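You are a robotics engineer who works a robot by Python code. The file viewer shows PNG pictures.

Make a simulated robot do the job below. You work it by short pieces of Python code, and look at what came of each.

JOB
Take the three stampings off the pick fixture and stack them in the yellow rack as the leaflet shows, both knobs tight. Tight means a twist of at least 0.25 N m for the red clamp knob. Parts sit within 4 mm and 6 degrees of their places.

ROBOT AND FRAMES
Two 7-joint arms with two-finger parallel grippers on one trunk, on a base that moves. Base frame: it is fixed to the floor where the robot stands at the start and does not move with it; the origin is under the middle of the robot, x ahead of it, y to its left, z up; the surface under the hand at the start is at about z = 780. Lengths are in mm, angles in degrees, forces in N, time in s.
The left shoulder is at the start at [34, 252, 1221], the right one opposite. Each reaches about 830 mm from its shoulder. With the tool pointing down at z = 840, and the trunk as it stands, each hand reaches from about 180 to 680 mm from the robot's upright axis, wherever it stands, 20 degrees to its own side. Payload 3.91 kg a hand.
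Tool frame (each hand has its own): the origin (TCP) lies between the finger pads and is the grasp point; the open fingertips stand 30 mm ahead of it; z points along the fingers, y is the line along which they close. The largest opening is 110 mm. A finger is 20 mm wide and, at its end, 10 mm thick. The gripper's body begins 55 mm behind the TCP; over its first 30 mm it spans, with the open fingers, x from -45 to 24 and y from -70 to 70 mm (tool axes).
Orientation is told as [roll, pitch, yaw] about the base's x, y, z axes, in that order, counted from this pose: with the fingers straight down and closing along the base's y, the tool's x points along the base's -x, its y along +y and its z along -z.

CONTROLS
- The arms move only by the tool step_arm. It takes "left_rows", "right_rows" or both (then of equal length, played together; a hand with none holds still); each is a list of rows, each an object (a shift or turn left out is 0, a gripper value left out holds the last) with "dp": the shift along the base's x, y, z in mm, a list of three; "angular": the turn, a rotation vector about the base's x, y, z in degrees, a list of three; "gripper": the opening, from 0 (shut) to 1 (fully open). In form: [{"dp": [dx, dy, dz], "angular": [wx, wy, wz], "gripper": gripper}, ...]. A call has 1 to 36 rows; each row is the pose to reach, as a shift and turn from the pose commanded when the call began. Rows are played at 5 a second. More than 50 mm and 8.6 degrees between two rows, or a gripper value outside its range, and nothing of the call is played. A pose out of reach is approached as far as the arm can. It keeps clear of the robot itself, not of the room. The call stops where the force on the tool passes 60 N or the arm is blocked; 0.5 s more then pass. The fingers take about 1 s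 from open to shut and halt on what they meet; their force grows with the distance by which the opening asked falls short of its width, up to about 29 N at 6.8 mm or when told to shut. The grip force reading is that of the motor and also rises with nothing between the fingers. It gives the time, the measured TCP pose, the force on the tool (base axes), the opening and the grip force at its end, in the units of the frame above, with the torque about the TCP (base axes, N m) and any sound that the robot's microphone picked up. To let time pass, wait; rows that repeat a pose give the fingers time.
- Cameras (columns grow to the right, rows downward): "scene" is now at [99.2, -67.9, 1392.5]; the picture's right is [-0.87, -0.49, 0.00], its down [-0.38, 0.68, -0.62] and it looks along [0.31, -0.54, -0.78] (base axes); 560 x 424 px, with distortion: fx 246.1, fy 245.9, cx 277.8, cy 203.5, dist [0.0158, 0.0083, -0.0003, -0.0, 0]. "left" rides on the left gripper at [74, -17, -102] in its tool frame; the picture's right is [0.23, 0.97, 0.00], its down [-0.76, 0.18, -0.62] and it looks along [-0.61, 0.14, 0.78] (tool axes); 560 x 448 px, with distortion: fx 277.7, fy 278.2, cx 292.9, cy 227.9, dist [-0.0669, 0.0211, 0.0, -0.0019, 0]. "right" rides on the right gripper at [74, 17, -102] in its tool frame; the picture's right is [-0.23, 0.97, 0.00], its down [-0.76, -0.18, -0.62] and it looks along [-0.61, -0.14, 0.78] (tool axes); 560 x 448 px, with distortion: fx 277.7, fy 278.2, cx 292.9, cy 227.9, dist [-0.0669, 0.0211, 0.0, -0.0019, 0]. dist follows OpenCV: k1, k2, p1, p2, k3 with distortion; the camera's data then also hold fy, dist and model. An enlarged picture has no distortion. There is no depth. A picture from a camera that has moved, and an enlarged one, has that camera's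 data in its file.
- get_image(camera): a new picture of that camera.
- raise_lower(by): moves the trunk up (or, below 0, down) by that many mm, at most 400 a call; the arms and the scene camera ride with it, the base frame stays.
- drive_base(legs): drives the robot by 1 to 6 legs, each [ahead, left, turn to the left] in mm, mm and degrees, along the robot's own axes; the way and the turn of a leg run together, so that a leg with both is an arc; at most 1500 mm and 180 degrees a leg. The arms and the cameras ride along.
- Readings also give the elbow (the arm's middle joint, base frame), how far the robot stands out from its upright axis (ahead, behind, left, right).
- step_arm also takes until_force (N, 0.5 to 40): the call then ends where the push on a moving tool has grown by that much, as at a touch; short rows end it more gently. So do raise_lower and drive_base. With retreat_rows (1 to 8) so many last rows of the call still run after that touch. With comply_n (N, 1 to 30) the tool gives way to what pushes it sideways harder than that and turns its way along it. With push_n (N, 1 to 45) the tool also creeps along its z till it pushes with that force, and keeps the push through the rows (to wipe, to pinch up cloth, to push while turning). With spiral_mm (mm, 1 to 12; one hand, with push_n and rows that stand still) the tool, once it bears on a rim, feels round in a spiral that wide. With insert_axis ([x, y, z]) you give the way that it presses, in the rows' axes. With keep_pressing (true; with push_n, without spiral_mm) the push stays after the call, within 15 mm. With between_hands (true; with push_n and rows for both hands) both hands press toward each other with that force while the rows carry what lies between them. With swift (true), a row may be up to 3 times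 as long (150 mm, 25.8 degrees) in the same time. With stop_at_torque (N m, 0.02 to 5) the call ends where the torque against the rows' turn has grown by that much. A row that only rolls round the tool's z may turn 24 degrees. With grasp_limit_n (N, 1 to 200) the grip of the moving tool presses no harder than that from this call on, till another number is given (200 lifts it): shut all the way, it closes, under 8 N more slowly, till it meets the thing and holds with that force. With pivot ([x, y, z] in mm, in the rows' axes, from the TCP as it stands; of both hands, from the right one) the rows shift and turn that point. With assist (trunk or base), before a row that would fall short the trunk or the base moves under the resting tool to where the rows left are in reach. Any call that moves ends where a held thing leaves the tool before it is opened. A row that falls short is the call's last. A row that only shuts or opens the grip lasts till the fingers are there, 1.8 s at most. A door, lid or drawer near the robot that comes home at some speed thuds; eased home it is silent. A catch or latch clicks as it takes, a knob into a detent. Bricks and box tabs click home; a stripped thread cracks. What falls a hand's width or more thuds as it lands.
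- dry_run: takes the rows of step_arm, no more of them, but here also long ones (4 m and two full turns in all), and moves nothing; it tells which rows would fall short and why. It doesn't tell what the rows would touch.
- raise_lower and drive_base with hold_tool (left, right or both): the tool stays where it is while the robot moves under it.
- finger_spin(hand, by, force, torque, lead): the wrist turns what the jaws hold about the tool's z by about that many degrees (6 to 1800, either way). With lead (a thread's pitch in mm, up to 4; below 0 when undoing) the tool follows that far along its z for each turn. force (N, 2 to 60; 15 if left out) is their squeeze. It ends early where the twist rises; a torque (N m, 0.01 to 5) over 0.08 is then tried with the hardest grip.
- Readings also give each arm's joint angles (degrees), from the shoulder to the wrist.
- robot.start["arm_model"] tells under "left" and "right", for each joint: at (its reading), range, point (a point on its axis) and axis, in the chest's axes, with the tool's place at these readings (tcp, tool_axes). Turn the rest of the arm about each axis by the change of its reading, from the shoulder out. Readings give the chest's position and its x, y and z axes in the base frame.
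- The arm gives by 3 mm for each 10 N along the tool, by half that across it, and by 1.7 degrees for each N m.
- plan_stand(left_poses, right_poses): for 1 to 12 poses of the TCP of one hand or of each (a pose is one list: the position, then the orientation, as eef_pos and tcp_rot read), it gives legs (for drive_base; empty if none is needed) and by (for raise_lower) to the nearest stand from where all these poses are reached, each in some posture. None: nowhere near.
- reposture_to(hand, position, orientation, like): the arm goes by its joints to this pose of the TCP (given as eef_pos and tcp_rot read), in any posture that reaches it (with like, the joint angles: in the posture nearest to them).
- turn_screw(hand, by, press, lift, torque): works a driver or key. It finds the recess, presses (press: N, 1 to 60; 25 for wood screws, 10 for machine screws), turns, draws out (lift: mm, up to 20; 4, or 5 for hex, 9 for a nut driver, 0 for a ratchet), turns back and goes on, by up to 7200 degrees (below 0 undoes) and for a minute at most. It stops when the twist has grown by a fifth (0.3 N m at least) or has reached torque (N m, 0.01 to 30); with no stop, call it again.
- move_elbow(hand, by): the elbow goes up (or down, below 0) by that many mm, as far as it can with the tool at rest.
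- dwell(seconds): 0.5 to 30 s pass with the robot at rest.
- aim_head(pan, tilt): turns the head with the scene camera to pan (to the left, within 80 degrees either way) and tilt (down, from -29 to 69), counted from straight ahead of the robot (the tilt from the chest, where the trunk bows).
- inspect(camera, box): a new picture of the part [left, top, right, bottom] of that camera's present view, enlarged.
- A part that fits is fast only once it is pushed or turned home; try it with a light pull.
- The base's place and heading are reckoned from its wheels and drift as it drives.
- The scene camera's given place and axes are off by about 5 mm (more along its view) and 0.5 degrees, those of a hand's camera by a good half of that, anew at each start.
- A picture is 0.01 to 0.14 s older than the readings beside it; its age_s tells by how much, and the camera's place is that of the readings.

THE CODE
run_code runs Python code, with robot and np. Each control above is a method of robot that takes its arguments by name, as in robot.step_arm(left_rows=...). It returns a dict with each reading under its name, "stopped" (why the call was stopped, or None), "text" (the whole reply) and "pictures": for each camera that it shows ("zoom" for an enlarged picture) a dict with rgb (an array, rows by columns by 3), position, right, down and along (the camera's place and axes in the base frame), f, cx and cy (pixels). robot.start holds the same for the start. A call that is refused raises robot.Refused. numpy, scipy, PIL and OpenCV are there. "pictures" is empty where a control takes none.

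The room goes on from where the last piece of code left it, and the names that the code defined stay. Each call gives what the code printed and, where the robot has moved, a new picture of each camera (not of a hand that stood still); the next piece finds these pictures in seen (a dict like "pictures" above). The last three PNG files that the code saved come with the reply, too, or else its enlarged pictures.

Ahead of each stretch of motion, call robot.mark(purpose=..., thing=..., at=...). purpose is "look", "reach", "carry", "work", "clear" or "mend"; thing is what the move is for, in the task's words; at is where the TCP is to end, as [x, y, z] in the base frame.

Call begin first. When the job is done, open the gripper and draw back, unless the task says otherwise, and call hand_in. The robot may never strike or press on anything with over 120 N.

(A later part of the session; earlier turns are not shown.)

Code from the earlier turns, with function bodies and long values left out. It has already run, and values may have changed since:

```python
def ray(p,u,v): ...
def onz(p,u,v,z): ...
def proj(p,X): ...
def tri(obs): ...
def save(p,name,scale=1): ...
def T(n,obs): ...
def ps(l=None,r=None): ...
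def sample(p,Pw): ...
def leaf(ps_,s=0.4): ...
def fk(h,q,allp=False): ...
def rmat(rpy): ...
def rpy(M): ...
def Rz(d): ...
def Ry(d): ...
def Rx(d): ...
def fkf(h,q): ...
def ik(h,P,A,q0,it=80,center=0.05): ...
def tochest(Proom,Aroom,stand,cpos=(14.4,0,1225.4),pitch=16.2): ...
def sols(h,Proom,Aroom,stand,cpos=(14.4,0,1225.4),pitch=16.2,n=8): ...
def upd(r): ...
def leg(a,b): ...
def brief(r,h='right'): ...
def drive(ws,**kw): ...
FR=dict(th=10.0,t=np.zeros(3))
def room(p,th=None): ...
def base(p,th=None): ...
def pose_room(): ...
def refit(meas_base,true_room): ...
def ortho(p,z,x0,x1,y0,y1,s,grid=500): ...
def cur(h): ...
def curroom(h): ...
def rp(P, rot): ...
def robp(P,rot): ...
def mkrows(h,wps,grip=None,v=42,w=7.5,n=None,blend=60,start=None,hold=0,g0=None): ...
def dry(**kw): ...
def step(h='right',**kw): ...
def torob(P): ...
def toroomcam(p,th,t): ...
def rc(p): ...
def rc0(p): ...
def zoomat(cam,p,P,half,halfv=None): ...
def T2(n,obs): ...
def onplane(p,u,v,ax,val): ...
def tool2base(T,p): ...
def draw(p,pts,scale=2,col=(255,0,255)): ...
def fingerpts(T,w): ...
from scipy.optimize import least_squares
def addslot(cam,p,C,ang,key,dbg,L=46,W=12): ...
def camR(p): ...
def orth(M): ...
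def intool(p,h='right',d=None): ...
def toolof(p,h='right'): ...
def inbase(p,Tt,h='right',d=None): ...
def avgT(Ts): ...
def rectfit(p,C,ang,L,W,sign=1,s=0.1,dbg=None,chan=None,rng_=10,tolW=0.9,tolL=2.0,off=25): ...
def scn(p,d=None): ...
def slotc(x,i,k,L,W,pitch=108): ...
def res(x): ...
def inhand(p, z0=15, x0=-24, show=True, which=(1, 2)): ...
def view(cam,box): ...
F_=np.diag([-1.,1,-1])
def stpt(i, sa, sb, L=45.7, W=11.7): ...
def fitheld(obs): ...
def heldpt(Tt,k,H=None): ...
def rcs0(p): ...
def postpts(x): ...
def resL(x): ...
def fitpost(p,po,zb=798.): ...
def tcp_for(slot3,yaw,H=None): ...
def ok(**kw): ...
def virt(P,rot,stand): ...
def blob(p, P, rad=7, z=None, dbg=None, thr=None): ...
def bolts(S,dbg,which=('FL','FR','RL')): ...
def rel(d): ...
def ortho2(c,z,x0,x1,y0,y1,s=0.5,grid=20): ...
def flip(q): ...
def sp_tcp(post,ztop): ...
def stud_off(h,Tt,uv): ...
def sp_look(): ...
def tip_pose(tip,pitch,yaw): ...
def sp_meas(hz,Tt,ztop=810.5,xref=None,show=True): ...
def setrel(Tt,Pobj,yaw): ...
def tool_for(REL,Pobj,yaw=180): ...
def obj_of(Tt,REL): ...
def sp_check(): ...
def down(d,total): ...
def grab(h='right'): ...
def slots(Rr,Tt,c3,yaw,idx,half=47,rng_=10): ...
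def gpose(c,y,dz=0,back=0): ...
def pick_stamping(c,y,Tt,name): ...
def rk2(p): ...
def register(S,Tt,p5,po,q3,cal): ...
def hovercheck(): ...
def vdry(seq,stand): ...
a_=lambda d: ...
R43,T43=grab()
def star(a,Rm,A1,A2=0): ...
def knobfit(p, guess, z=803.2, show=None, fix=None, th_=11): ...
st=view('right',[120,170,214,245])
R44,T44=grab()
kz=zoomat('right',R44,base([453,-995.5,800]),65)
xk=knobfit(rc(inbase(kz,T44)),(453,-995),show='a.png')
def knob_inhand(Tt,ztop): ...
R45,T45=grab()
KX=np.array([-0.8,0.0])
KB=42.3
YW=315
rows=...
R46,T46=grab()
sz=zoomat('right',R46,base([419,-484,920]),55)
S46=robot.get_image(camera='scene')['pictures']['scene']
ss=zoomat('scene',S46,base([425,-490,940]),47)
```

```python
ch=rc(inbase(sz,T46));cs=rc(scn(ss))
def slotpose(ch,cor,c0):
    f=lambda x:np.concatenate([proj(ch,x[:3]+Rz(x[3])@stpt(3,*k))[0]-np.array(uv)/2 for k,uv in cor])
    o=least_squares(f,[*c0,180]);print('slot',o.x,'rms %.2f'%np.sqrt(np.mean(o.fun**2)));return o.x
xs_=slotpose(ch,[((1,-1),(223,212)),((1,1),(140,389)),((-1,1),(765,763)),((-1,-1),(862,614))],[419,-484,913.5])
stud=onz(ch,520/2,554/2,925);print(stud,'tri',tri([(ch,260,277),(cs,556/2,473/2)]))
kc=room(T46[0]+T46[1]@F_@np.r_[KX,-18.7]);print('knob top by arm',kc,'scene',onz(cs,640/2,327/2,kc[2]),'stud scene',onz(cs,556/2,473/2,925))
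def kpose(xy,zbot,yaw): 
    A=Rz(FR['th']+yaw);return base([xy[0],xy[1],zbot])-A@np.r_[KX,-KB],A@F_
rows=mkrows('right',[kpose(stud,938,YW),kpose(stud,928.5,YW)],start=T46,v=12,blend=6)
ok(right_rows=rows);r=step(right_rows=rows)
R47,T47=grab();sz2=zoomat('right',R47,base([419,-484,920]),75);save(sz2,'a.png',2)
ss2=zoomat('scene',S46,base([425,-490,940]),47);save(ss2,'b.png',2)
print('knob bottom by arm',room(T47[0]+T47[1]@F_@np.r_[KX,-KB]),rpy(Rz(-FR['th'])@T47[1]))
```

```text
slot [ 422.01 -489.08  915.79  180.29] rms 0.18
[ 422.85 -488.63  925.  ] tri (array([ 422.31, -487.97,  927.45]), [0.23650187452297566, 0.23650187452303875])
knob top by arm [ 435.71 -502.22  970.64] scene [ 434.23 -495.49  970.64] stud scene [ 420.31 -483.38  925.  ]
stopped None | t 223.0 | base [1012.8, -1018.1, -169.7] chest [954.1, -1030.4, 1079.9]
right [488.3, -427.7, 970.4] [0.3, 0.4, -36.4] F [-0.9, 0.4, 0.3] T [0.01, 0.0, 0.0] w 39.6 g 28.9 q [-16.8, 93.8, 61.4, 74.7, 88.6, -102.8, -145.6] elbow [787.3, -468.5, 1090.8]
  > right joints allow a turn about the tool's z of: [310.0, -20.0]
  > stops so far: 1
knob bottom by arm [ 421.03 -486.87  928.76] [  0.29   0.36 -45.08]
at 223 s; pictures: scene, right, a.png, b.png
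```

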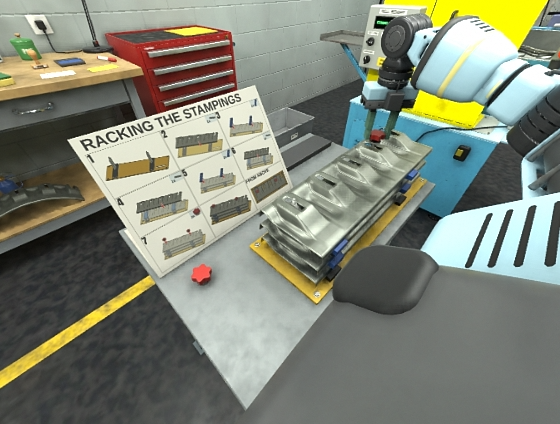

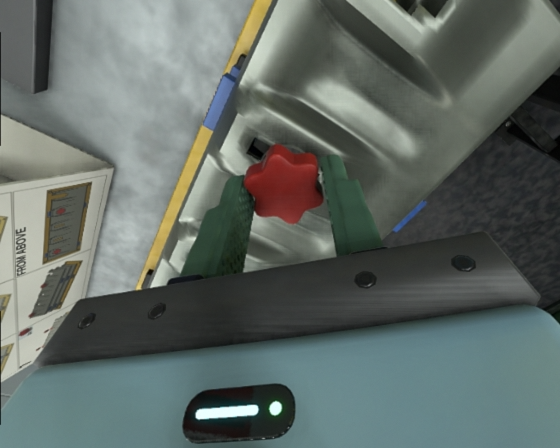

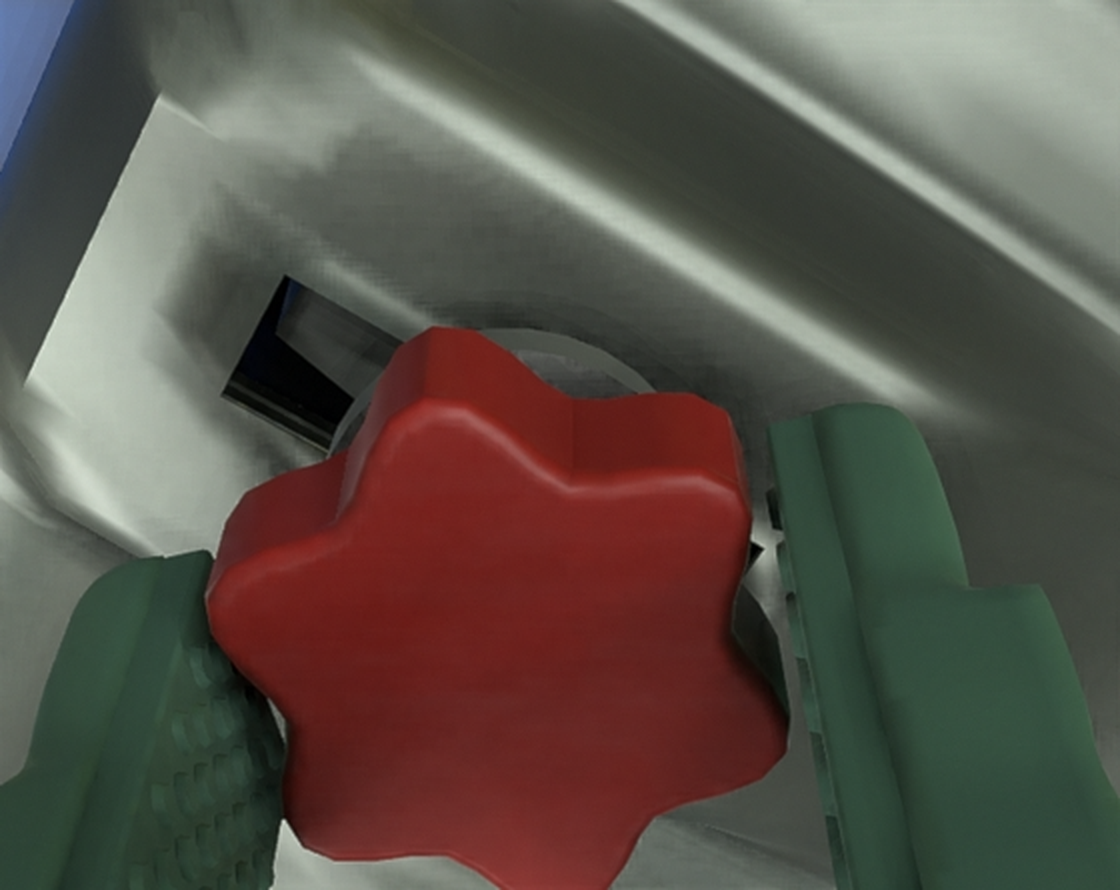

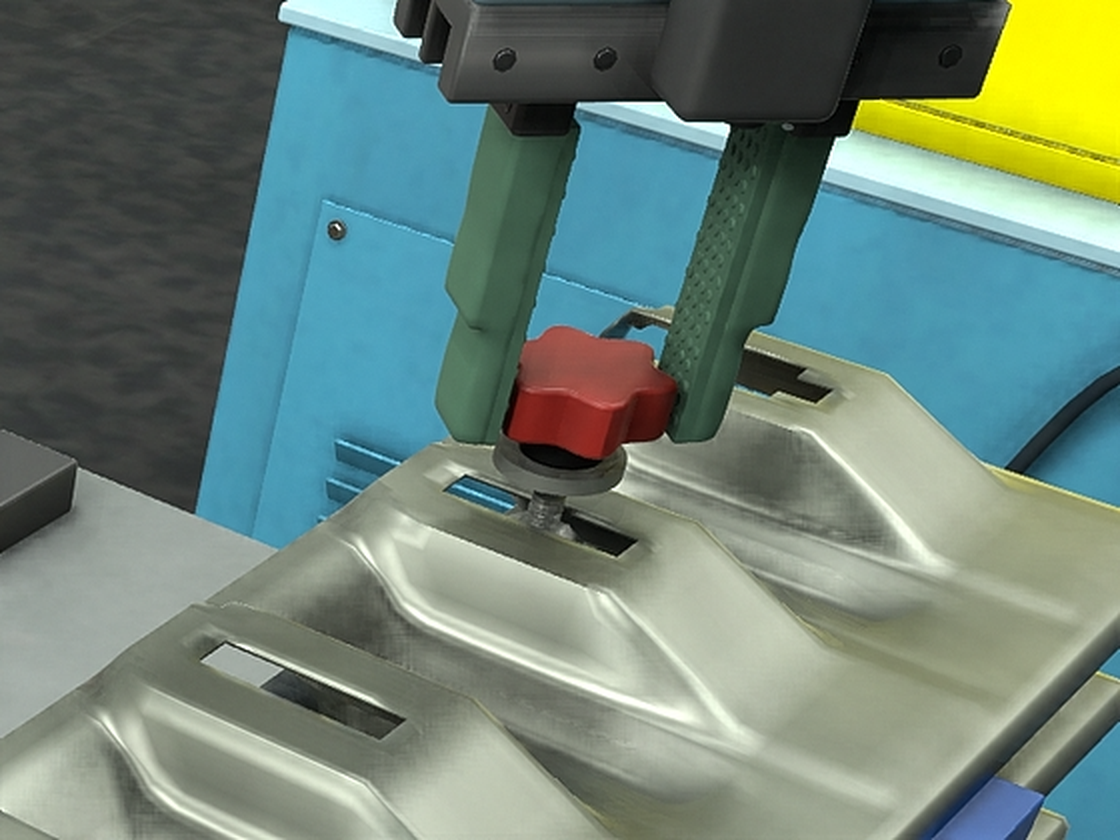

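```python
xs2=slotpose(rc(inbase(sz2,T47)),[((1,-1),(287,276)),((1,1),(221,394)),((-1,-1),(764,548))],[422,-489,915])
stud2=xs2[:3]+[0.3,1.1,11.7];kb=room(T47[0]+T47[1]@F_@np.r_[KX,-KB]);print(stud2,kb,stud2-kb)
cs=rc(scn(ss2));print('washer scene',onz(cs,560/2,461/2,929.5),'stud scene',onz(cs,556/2,473/2,925))
```

```text
slot [ 420.97 -489.54  915.92  180.13] rms 0.52
[ 421.27 -488.44  927.62] [ 421.03 -486.87  928.76] [ 0.23 -1.57 -1.14]
washer scene [ 421.36 -485.63  929.5 ] stud scene [ 420.27 -483.12  925.  ]
at 223 s; pictures: none, as the robot has not moved
```

```python
rows=[dict(dp=rel([0.2,-1.6,-z])) for z in(0,0.8,1.6,2.4,3.2,4,4.8,5.6,6.4)]
r=step(right_rows=rows,until_force=4)
def kcheck(c0=(421,-489,915)):
    Rr,Tt=grab();kb=room(Tt[0]+Tt[1]@F_@np.r_[KX,-KB]);print('knob bottom by arm',kb,rpy(Rz(-FR['th'])@Tt[1]))
    S=robot.get_image(camera='scene')['pictures']['scene']
    a=zoomat('right',Rr,base(np.array(c0)+[0,0,5]),75);b=zoomat('scene',S,base(np.array(c0)+[4,0,25]),47);save(a,'a.png',2);save(b,'b.png',2)
    return Tt,a,b,kb
T48,a48,b48,kb=kcheck()
```

```text
stopped None | t 225.1 | base [1012.8, -1018.1, -169.7] chest [954.0, -1030.3, 1079.9]
right [489.6, -429.3, 963.8] [0.3, 0.5, -36.4] F [-0.6, -0.5, 0.1] T [-0.02, -0.02, 0.0] w 39.6 g 29.0 q [-16.9, 93.2, 61.0, 75.8, 88.5, -102.2, -145.0] elbow [790.7, -469.6, 1088.1]
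  > right joints allow a turn about the tool's z of: [310.0, -20.0]
  > stops so far: 1
knob bottom by arm [ 422.25 -488.79  921.89] [  0.24   0.47 -45.08]
at 225 s; pictures: scene, right, a.png, b.png
```

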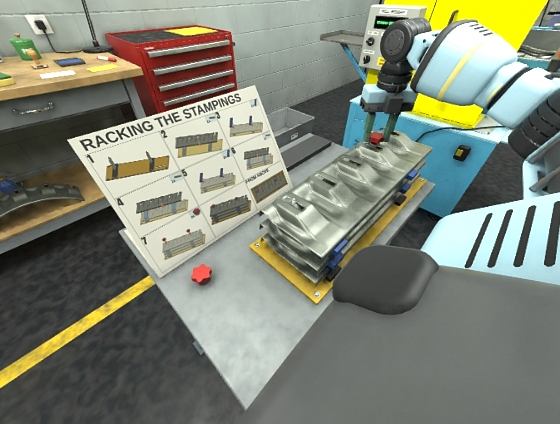

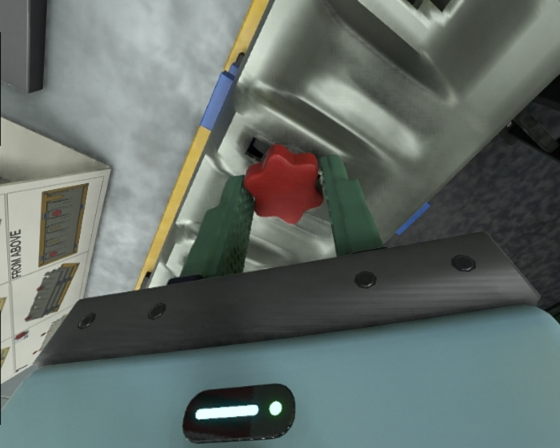

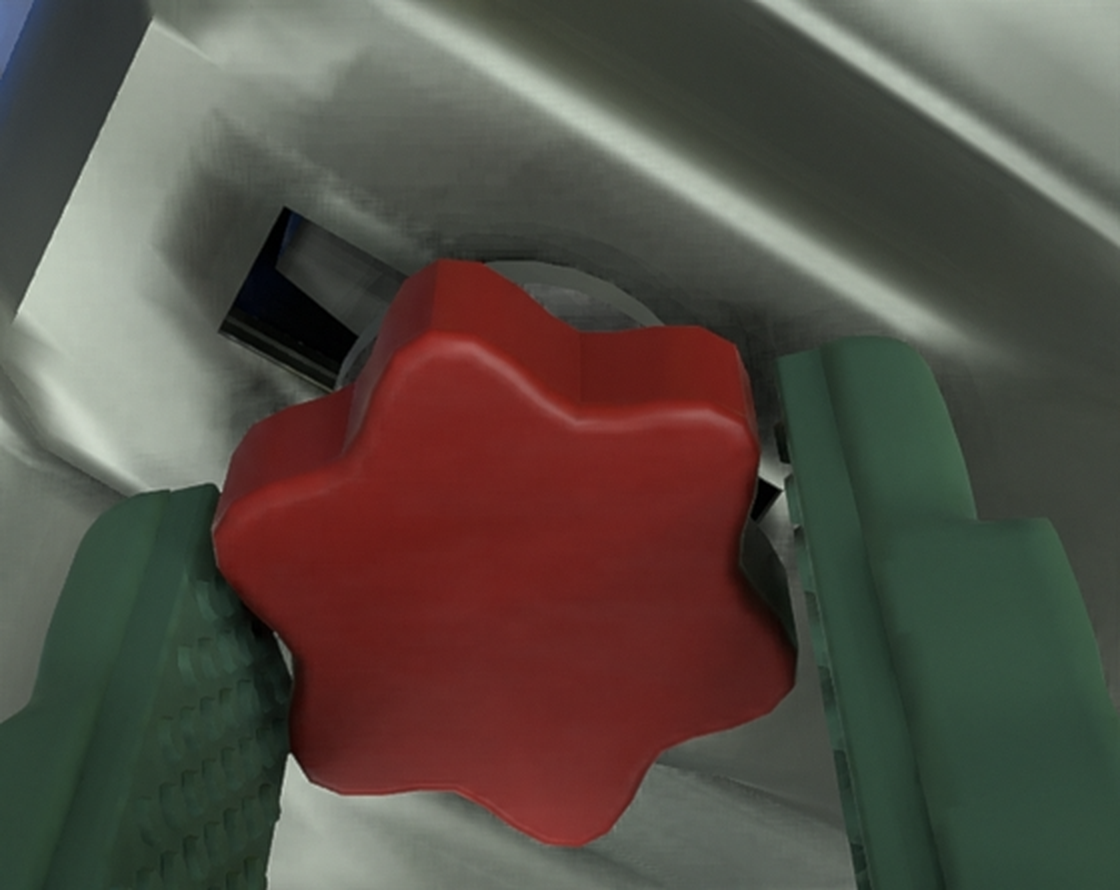

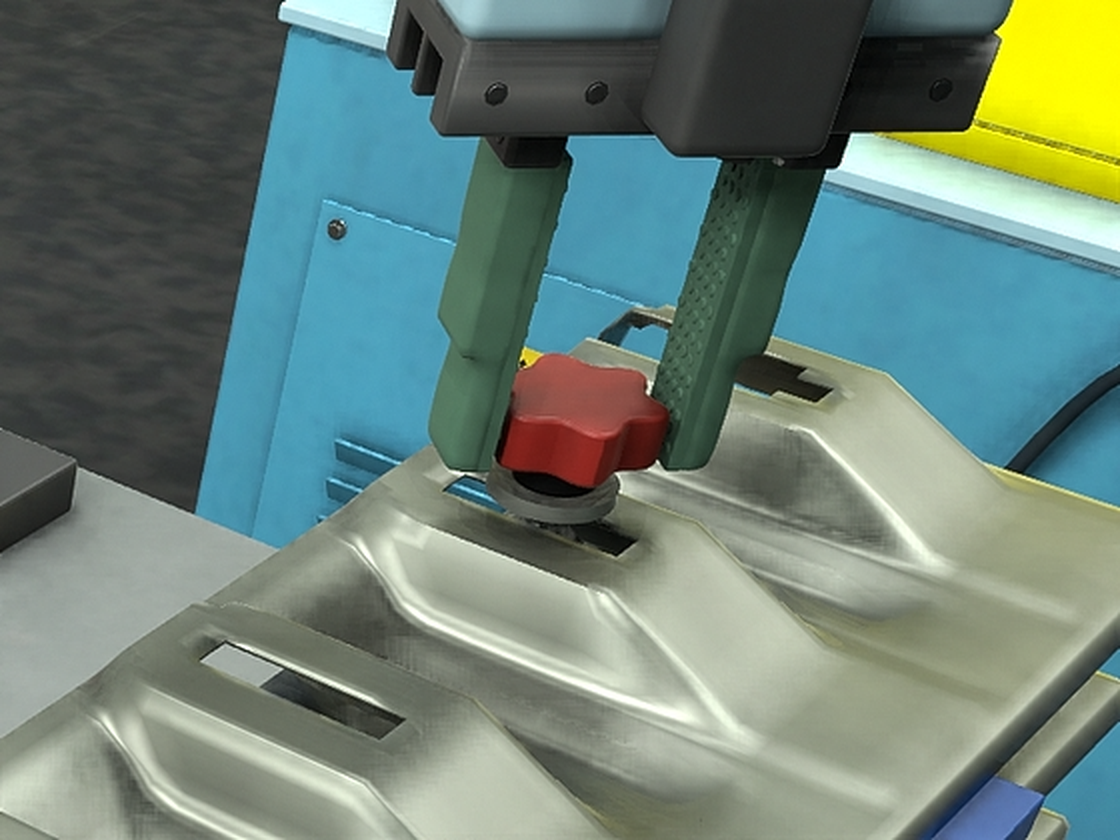

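```python
xs3=slotpose(rc(inbase(a48,T48)),[((1,-1),(286,207)),((1,1),(219,330)),((-1,-1),(783,489))],[422,-489,915])
d=xs3[:3]+[0.3,1.1,0]-kb;print(d)
d=np.clip(d[:2],-0.8,0.8)
rows=[dict(dp=rel([d[0],d[1],-z])) for z in(0.6,1.2,1.8,2.4,3.0,3.6,4.2,4.8,5.4,6.0,6.6,7.2)]
r=step(right_rows=rows,until_force=3)
T49,a49,b49,kb=kcheck()
```

```text
slot [ 421.24 -489.42  914.82  180.29] rms 0.48
[-0.7   0.47 -7.07]
stopped stopped in row 3 (right hand): the force on the tool changed by as much as was asked; the commanded pose now lies on the row's line, as far along as the tool got | t 226.2 | base [1012.8, -1018.1, -169.7] chest [954.2, -1030.5, 1079.9]
right [488.6, -428.3, 964.1] [0.3, 0.4, -36.5] F [0.0, 0.3, 0.1] T [0.06, -0.03, 0.0] w 39.6 g 28.4 q [-17.0, 93.3, 60.9, 75.4, 88.7, -102.0, -145.2] elbow [787.7, -468.1, 1089.3]
  > right joints allow a turn about the tool's z of: [310.0, -20.0]
  > stops so far: 1
  > stopped in row 3 (right hand): the force on the tool changed by as much as was asked; the commanded pose now lies on the row's line, as far along as the tool got
knob bottom by arm [ 421.27 -487.94  921.79] [  0.21   0.35 -45.2 ]
at 226 s; pictures: scene, a.png, b.png
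```

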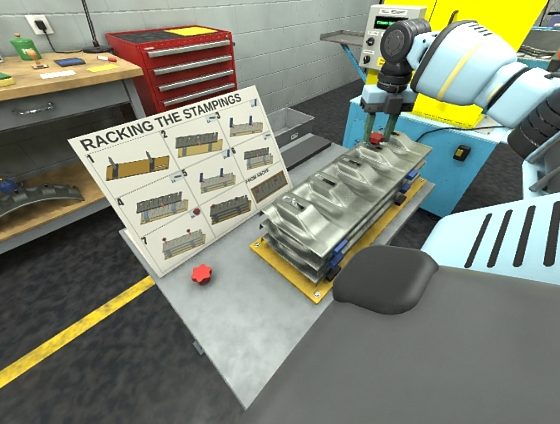

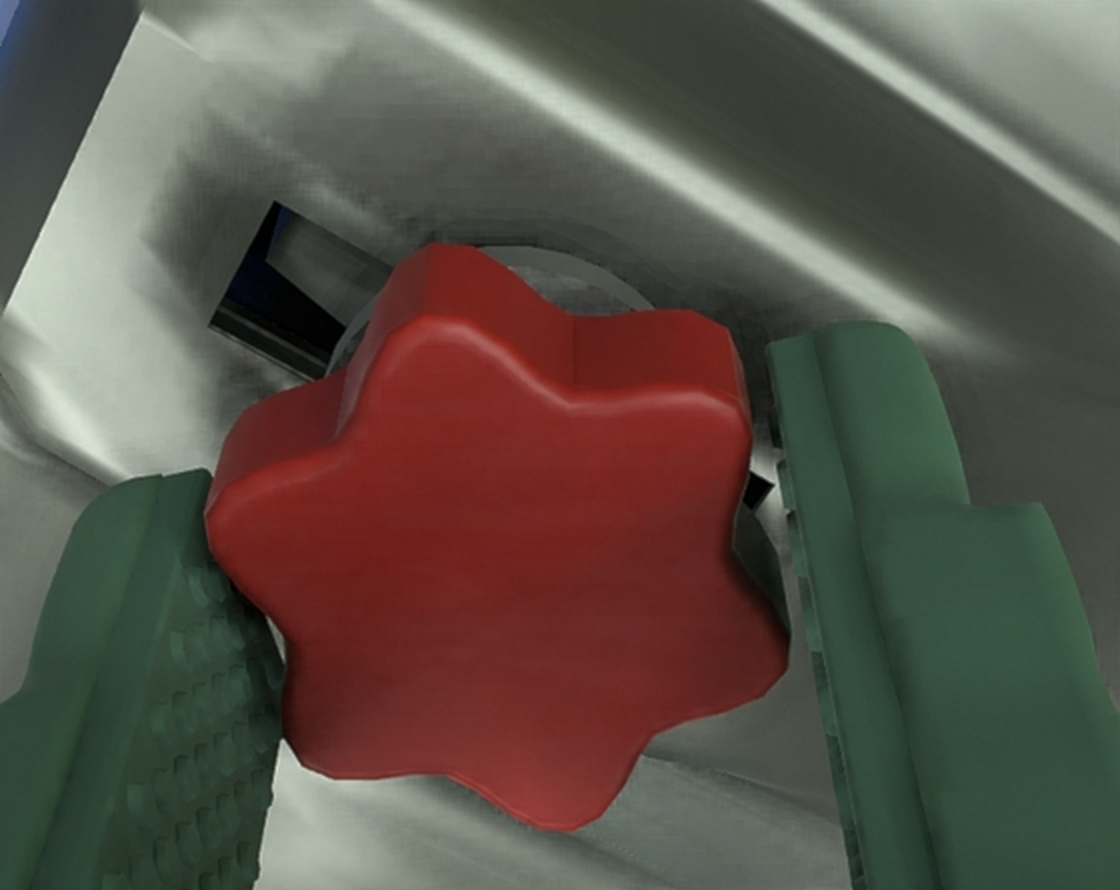

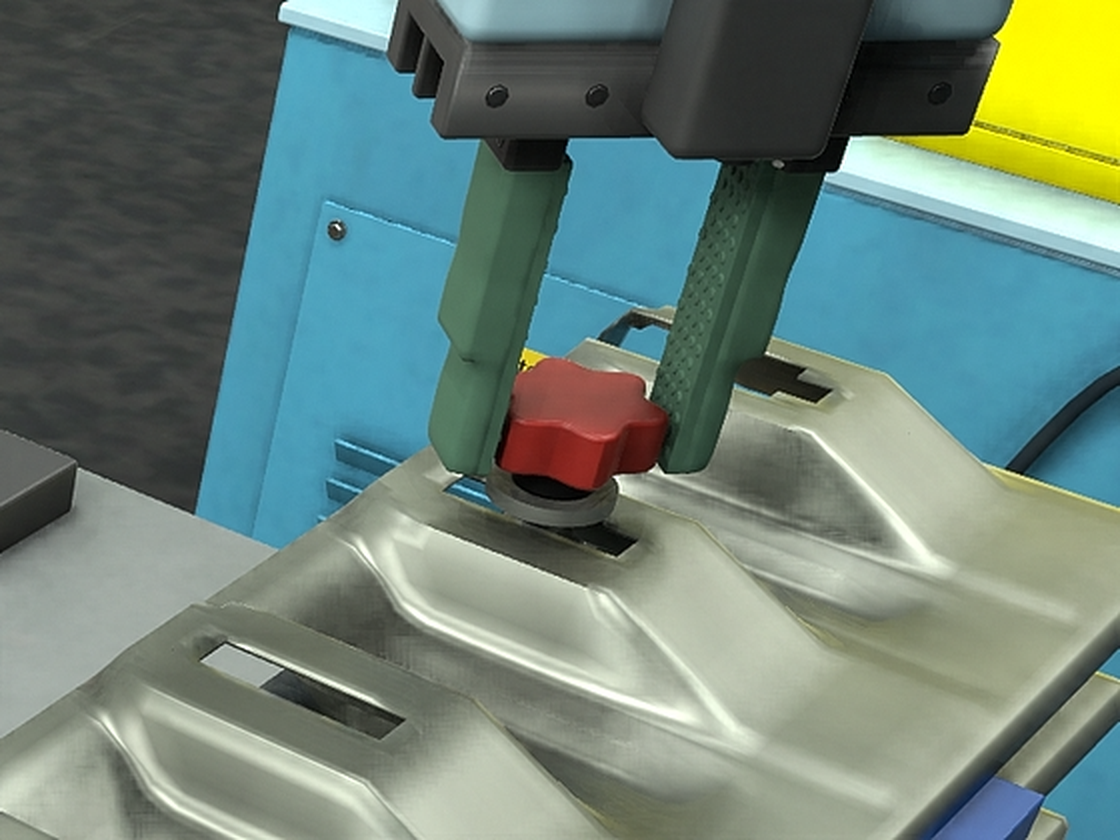

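```python
def roll(angs):
    z=cur('right')[1][:,2];return [dict(angular=[float(x) for x in z*a]) for a in angs]
robot.mark(purpose='work',thing='first red clamp knob',at=list(cur('right')[0]-[0,0,6]))
rows=roll([8,24]+list(np.arange(44,290,20))+[296])
ok(right_rows=rows)
r=step(right_rows=rows,push_n=4,stop_at_torque=0.2)
T50,a50,b50,kb=kcheck()
```

```text
stopped None | t 230.2 | base [1012.8, -1018.1, -169.7] chest [954.3, -1030.1, 1079.9]
right [489.9, -426.6, 962.7] [0.1, -0.7, 27.8] F [-0.5, 5.6, 6.1] T [-0.03, -0.33, 0.03] w 39.6 g 29.0 q [-6.2, 94.6, 48.0, 74.4, 90.4, -101.2, 150.1] elbow [786.7, -466.3, 1093.2]
  > right joints allow a turn about the tool's z of: [20.0, -320.0]
  > stops so far: 1
knob bottom by arm [ 423.37 -487.36  920.7 ] [ 0.05 -0.78 19.13]
at 230 s; pictures: scene, right, a.png, b.png
```

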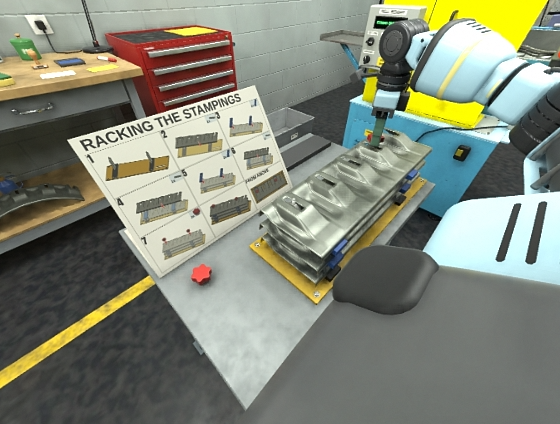

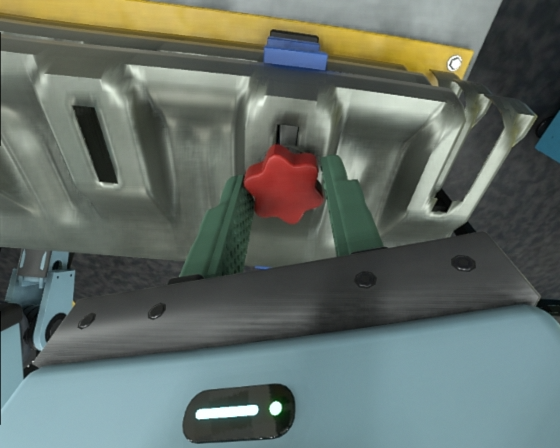

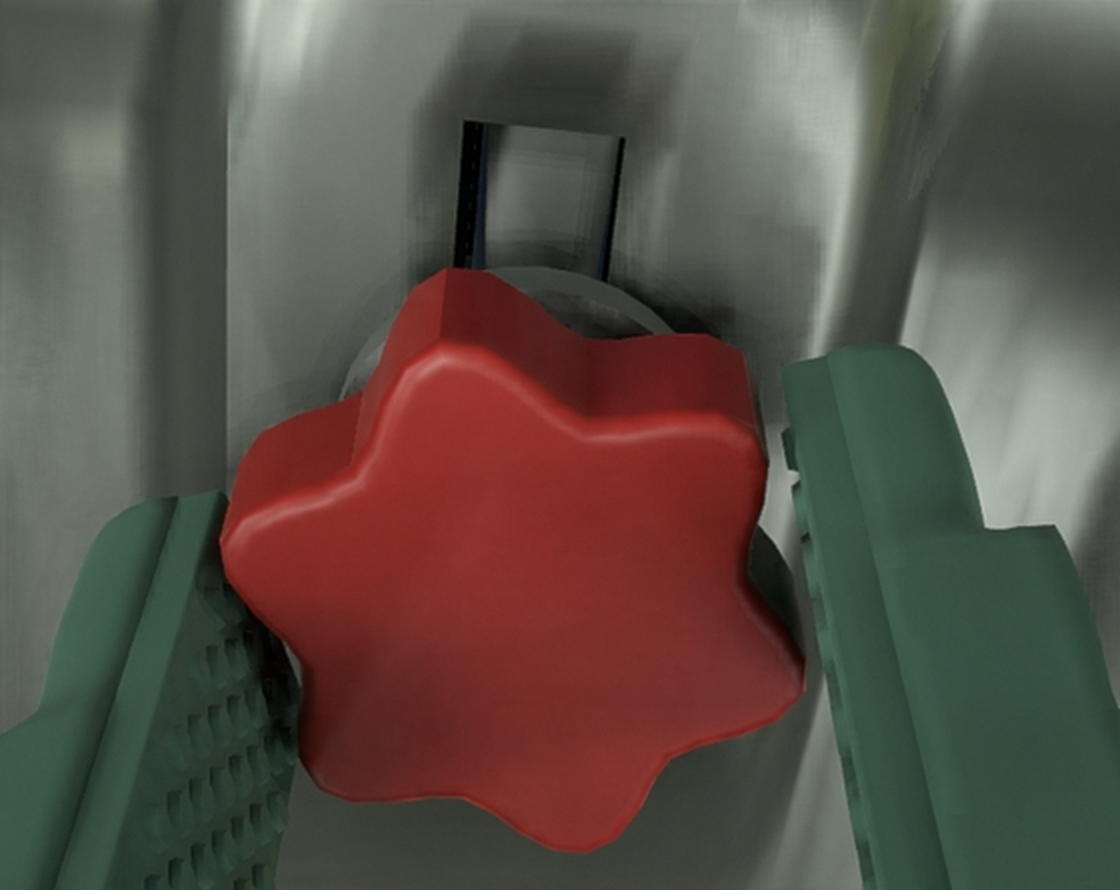

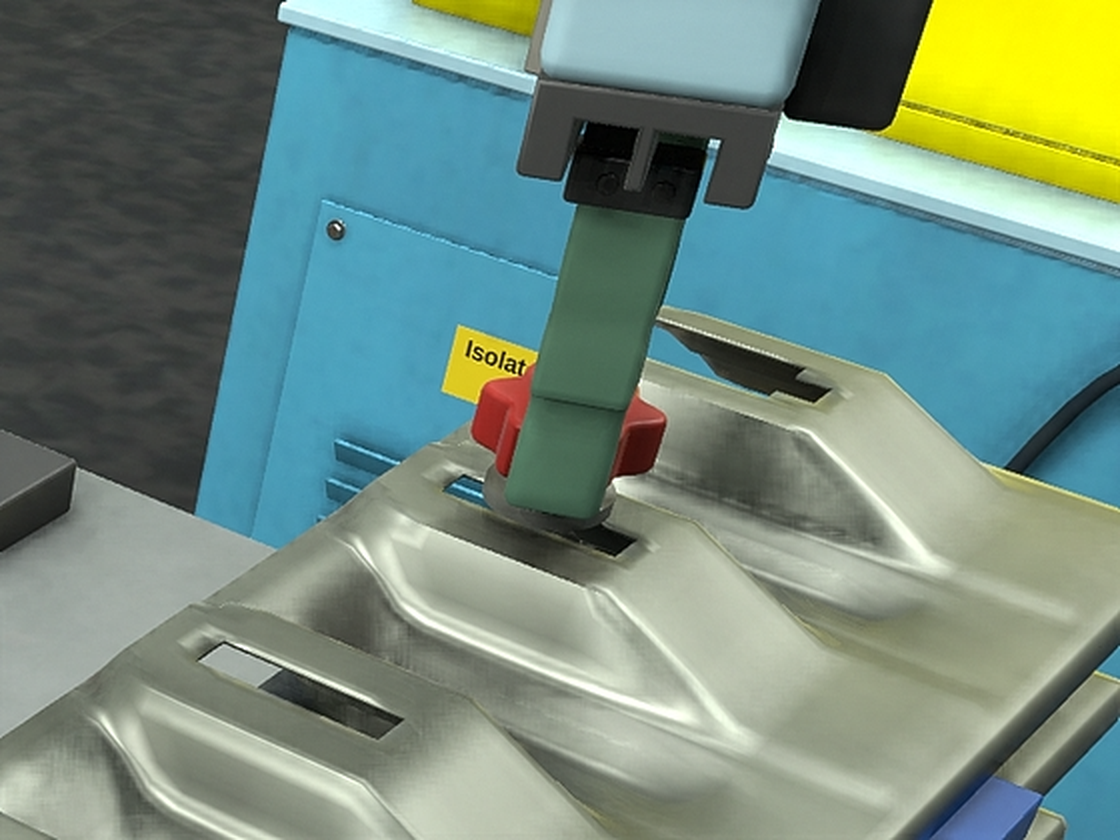

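```python
r=upd(robot.finger_spin(hand='right',by=1800,force=15,torque=0.45,lead=1.25));brief(r);print({k:v for k,v in r.items() if k not in('pictures','text') and not k.startswith(('left_','right_'))})
T51,a51,b51,kb=kcheck()
```

```text
stopped None | t 289.0 | base [1012.8, -1018.1, -169.7] chest [954.1, -1030.5, 1079.9]
right [486.0, -426.7, 959.7] [-0.2, -0.5, 27.4] F [1.0, -0.1, 0.2] T [-0.01, -0.01, -0.05] w 61.2 g 0.0 q [18.8, 100.6, 13.2, 74.0, 99.7, -93.3, 149.6] elbow [789.7, -473.8, 1127.2]
  > stops so far: 1
  > fingers rolled: 900.0
  > strokes: 6
{'stopped': None, 'time': 289.0, 'trunk travel left (down, up)': [-333.0, 181.0], 'robot x, y, heading': [1012.8, -1018.1, -169.7], 'stands out': [511.0, 310.0, 645.0, 738.0], 'chest position': [954.1, -1030.5, 1079.9], 'chest axes': [[-0.8362, -0.1528, -0.5267], [0.1798, -0.9837, 0.0], [-0.5181, -0.0947, 0.85]], 'head pan, tilt': [-47.9, 42.0], 'stops so far': 1, 'fingers rolled': 900.0, 'strokes': 6}
knob bottom by arm [ 420.29 -486.83  918.13] [-0.1  -0.51 18.72]
at 289 s; pictures: scene, right, a.png, b.png
```

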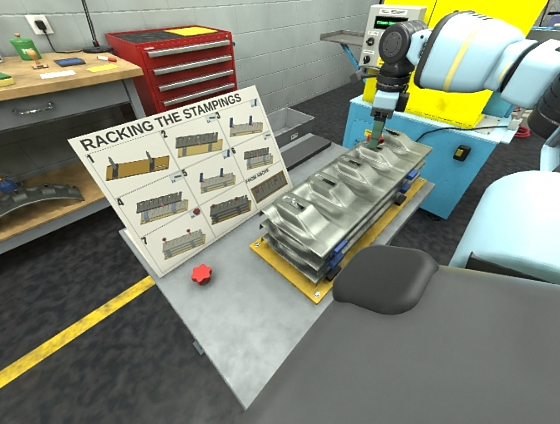

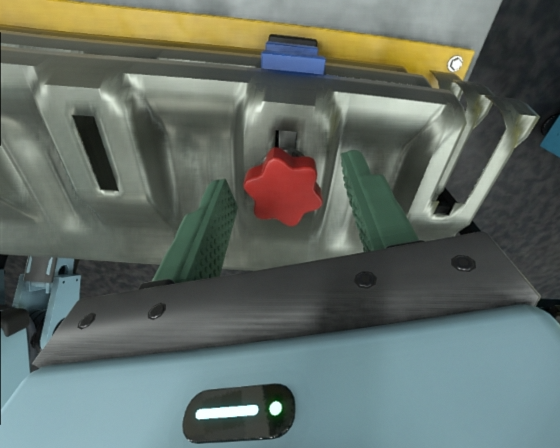

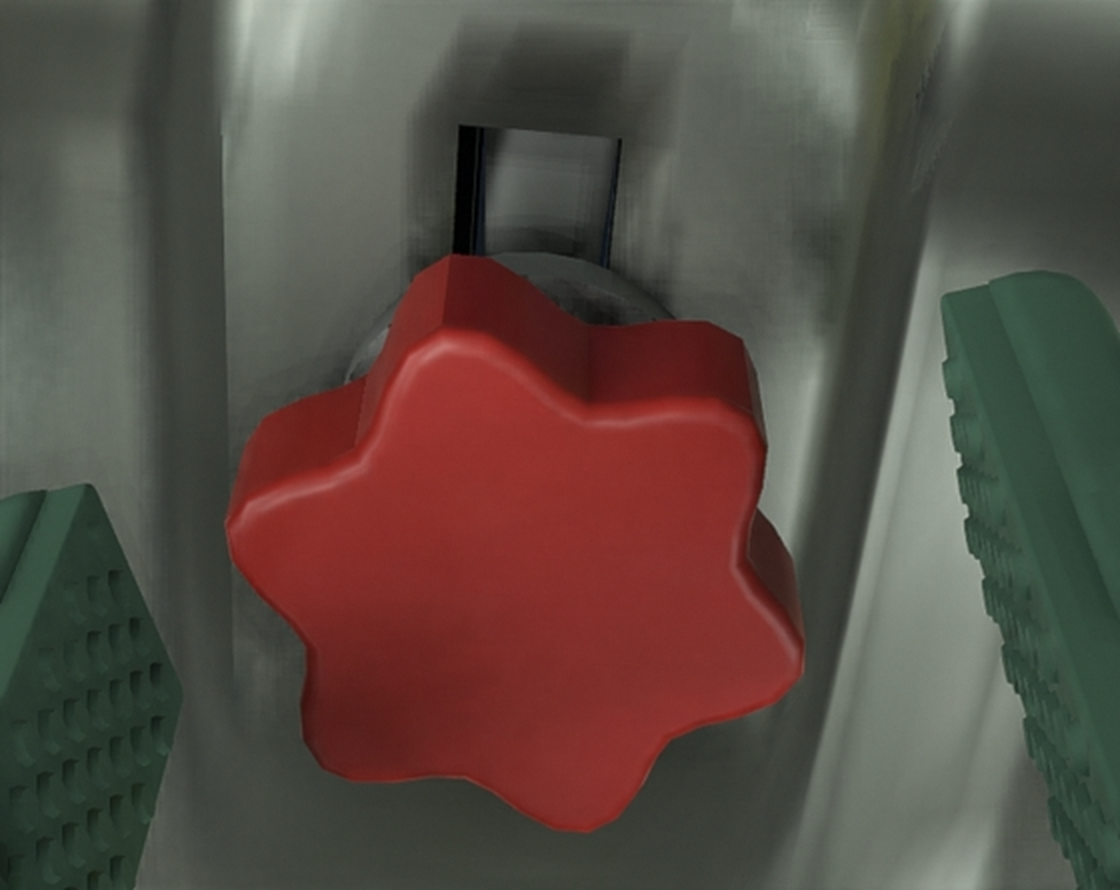

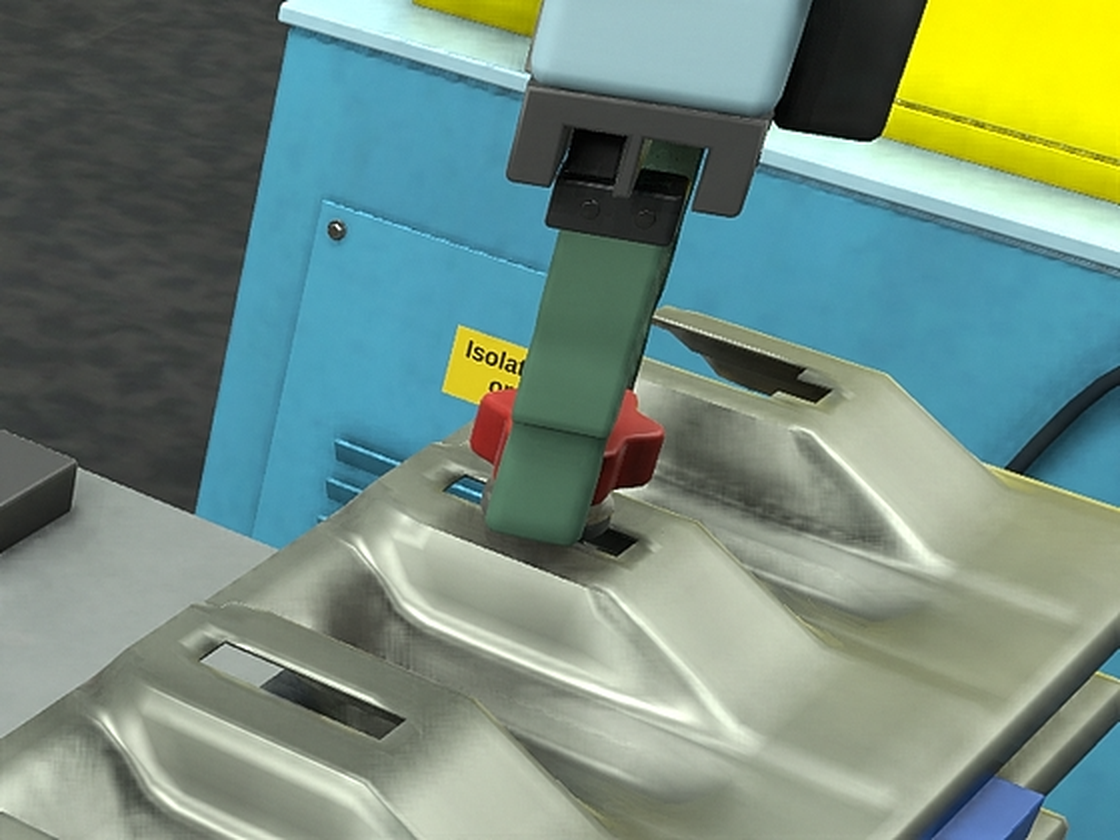

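```python
r=upd(robot.finger_spin(hand='right',by=1200,force=15,torque=0.45,lead=1.25));brief(r)
T52,a52,b52,kb=kcheck()
```

```text
stopped the twist at the wrist rose to the torque asked for | t 323.1 | base [1012.8, -1018.1, -169.7] chest [954.1, -1030.5, 1079.9]
right [488.3, -428.0, 958.8] [-0.3, 0.8, 117.3] F [-0.4, 0.7, -0.8] T [-0.01, 0.01, -0.01] w 60.5 g 0.1 q [18.4, 99.9, 14.3, 73.8, 99.6, -93.8, 59.6] elbow [790.3, -472.6, 1126.2]
  > stops so far: 1
  > fingers rolled: 286.0
  > strokes: 4
  > stopped: the twist at the wrist rose to the torque asked for
knob bottom by arm [ 422.59 -489.    916.8 ] [ -0.22   0.74 108.62]
at 323 s; pictures: scene, right, a.png, b.png
```

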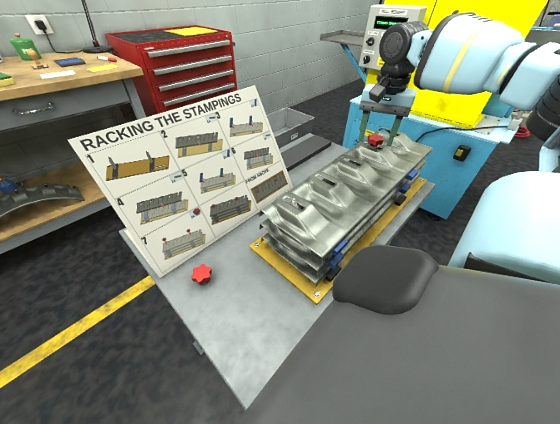

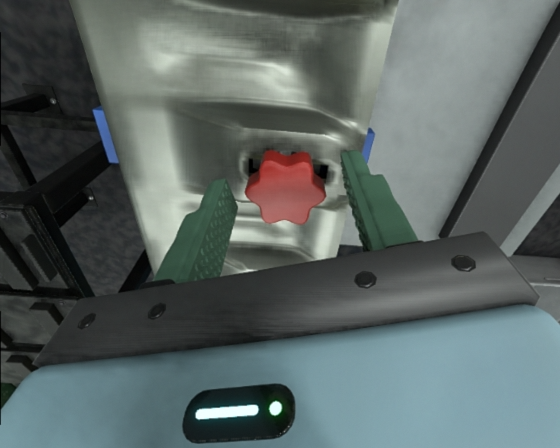

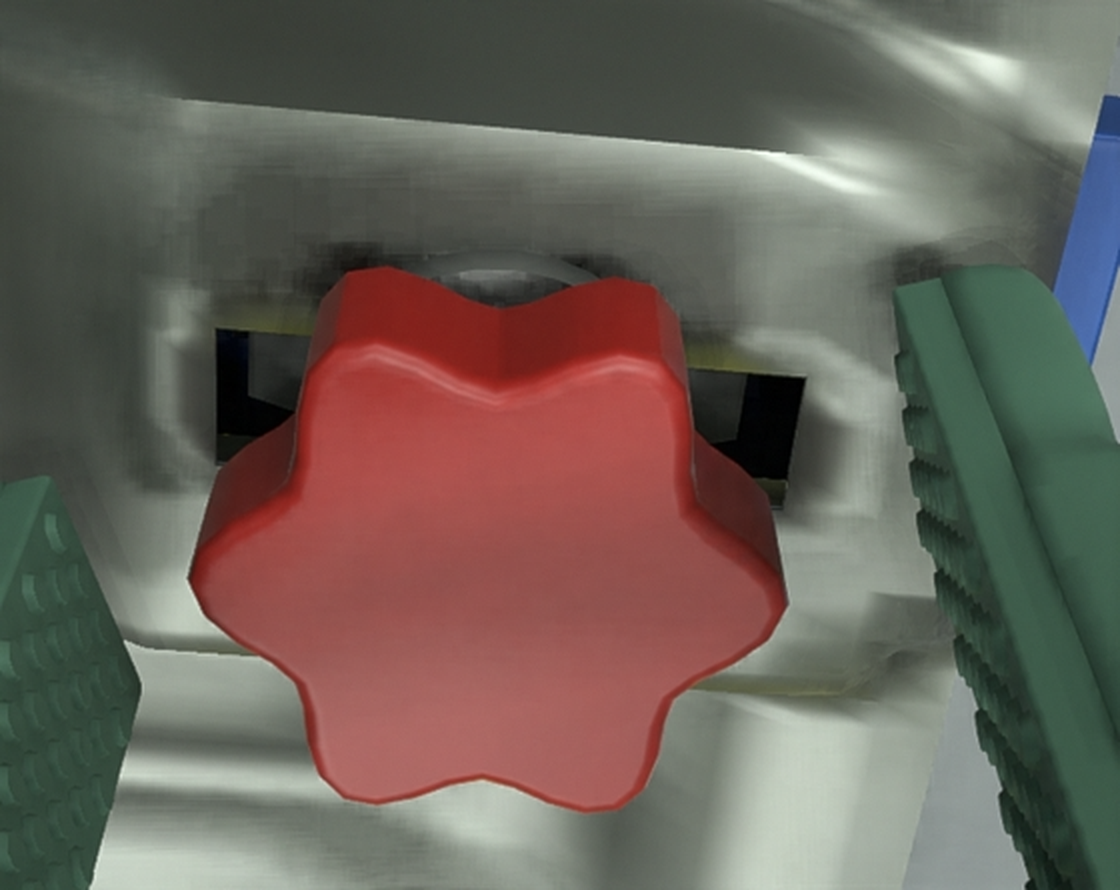

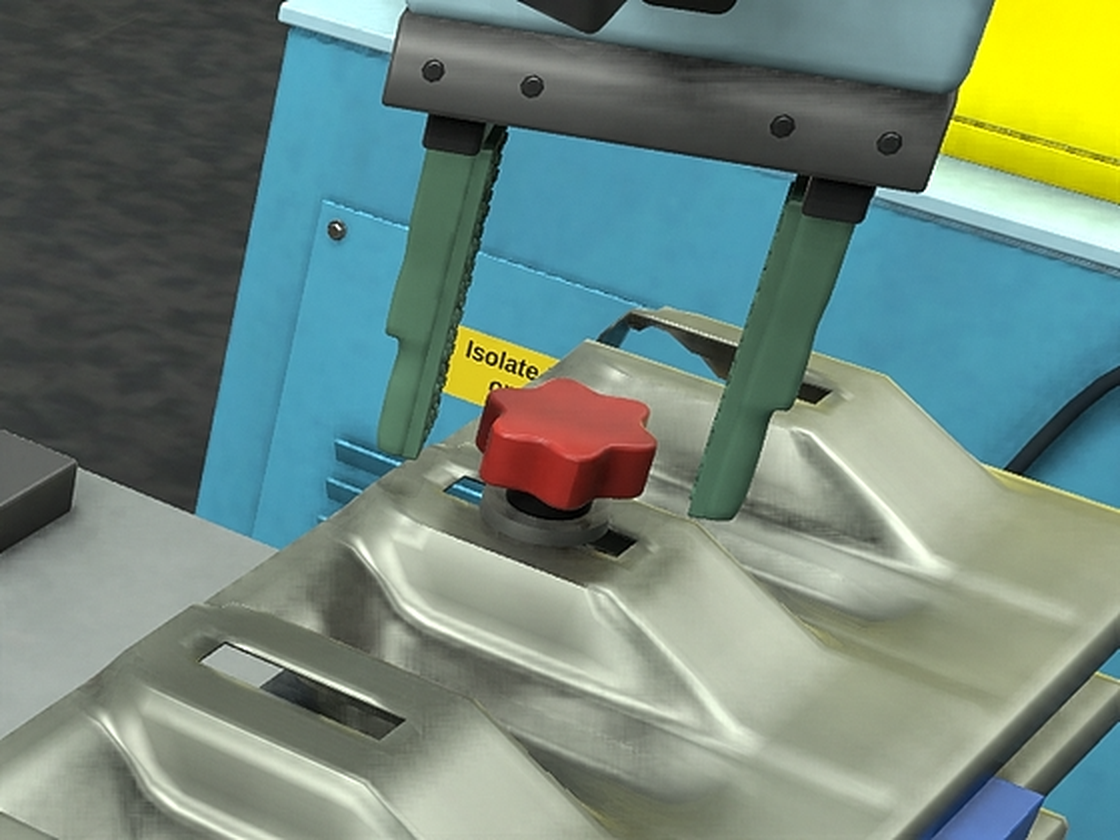

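```python
P,rr=curroom('right')
rows=mkrows('right',[rp([P[0],P[1],1000],[0,0,112]),rp([352,-975,985],[0,0,192]),rp([346,-1003,858],[0,0,197])],start=T52,v=42,w=8,blend=45,grip=58/110)
print(len(rows));ok(right_rows=rows)
robot.mark(purpose='reach',thing='second red clamp knob',at=list(base([346,-1003,821])))
r=step(right_rows=rows)
R53,T53=grab();kz=zoomat('right',R53,base([346,-1003,800]),65);xk=knobfit(rc(inbase(kz,T53)),(346,-1003),show='a.png');print(room(T53[0]))
```

```text
18
stopped None | t 327.2 | base [1012.8, -1018.1, -169.7] chest [955.5, -1029.1, 1082.6]
right [493.7, -949.9, 857.2] [0.0, 0.0, -154.4] F [0.6, -0.5, -0.7] T [-0.01, -0.03, 0.02] w 57.2 g 0.0 q [-41.3, 145.3, 63.7, 106.5, 99.2, -70.7, 51.8] elbow [581.1, -672.9, 1144.5]
  > right joints allow a turn about the tool's z of: [120.0, -220.0]
  > stops so far: 1
knob [  345.4  -1004.17    17.04    18.48     2.4      0.04] rms 0.08
[  348.48 -1004.04   858.05]
at 327 s; pictures: scene, right, a.png
```

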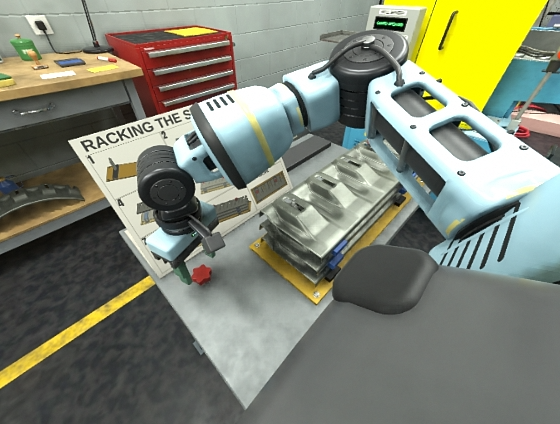

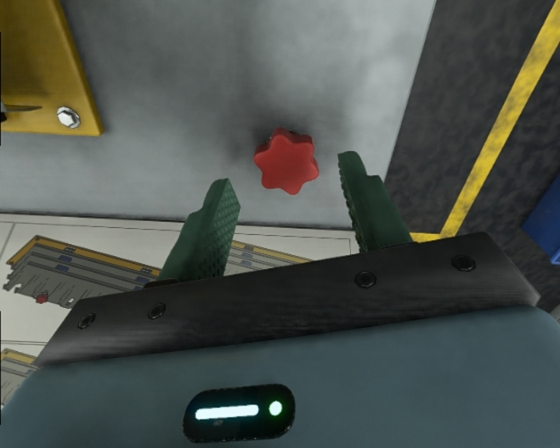

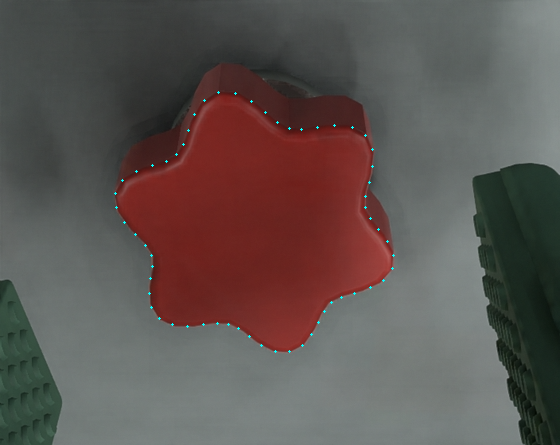

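```python
robot.mark(purpose='reach',thing='second red clamp knob',at=[float(v) for v in base([xk[0],xk[1],820.5])])
rows=mkrows('right',[rp([xk[0],xk[1],820.5],[0,0,197])],start=T53,v=14)
ok(right_rows=rows)
step(right_rows=rows)
step(right_rows=[dict(gripper=0)])
R,T=grab()
print(T)
print(knob_inhand(T,803.2-T[0][2]))
import inspect as I_
```

```text
stopped None | t 328.5 | base [1012.8, -1018.1, -169.7] chest [955.5, -1029.1, 1082.5]
right [487.7, -949.1, 819.8] [0.0, 0.0, -154.5] F [0.4, 0.0, 0.4] T [-0.03, 0.06, -0.02] w 57.2 g 0.1 q [-44.7, 146.6, 61.4, 104.3, 96.4, -67.1, 51.6] elbow [581.3, -677.1, 1128.4]
  > right joints allow a turn about the tool's z of: [120.0, -220.0]
  > stops so far: 1
stopped None | t 329.6 | base [1012.8, -1018.1, -169.7] chest [955.5, -1029.1, 1082.5]
right [487.8, -949.1, 819.8] [0.0, 0.0, -154.5] F [0.8, -0.4, -0.6] T [0.06, 0.01, 0.01] w 39.7 g 28.6 q [-44.7, 146.5, 61.4, 104.3, 96.4, -67.1, 51.6] elbow [580.0, -677.8, 1125.6]
  > right joints allow a turn about the tool's z of: [120.0, -220.0]
  > stops so far: 1
(array([ 487.85, -948.72,  820.07]), array([[ 0.9 ,  0.43, -0.  ],
       [ 0.43, -0.9 , -0.  ],
       [-0.  , -0.  , -1.  ]]))
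knob [-3.46 -0.15  0.41 18.29  2.32  0.06] rms 0.29
[-3.46 -0.15  0.41 18.29  2.32  0.06]
at 330 s; pictures: scene, right, a.png
```

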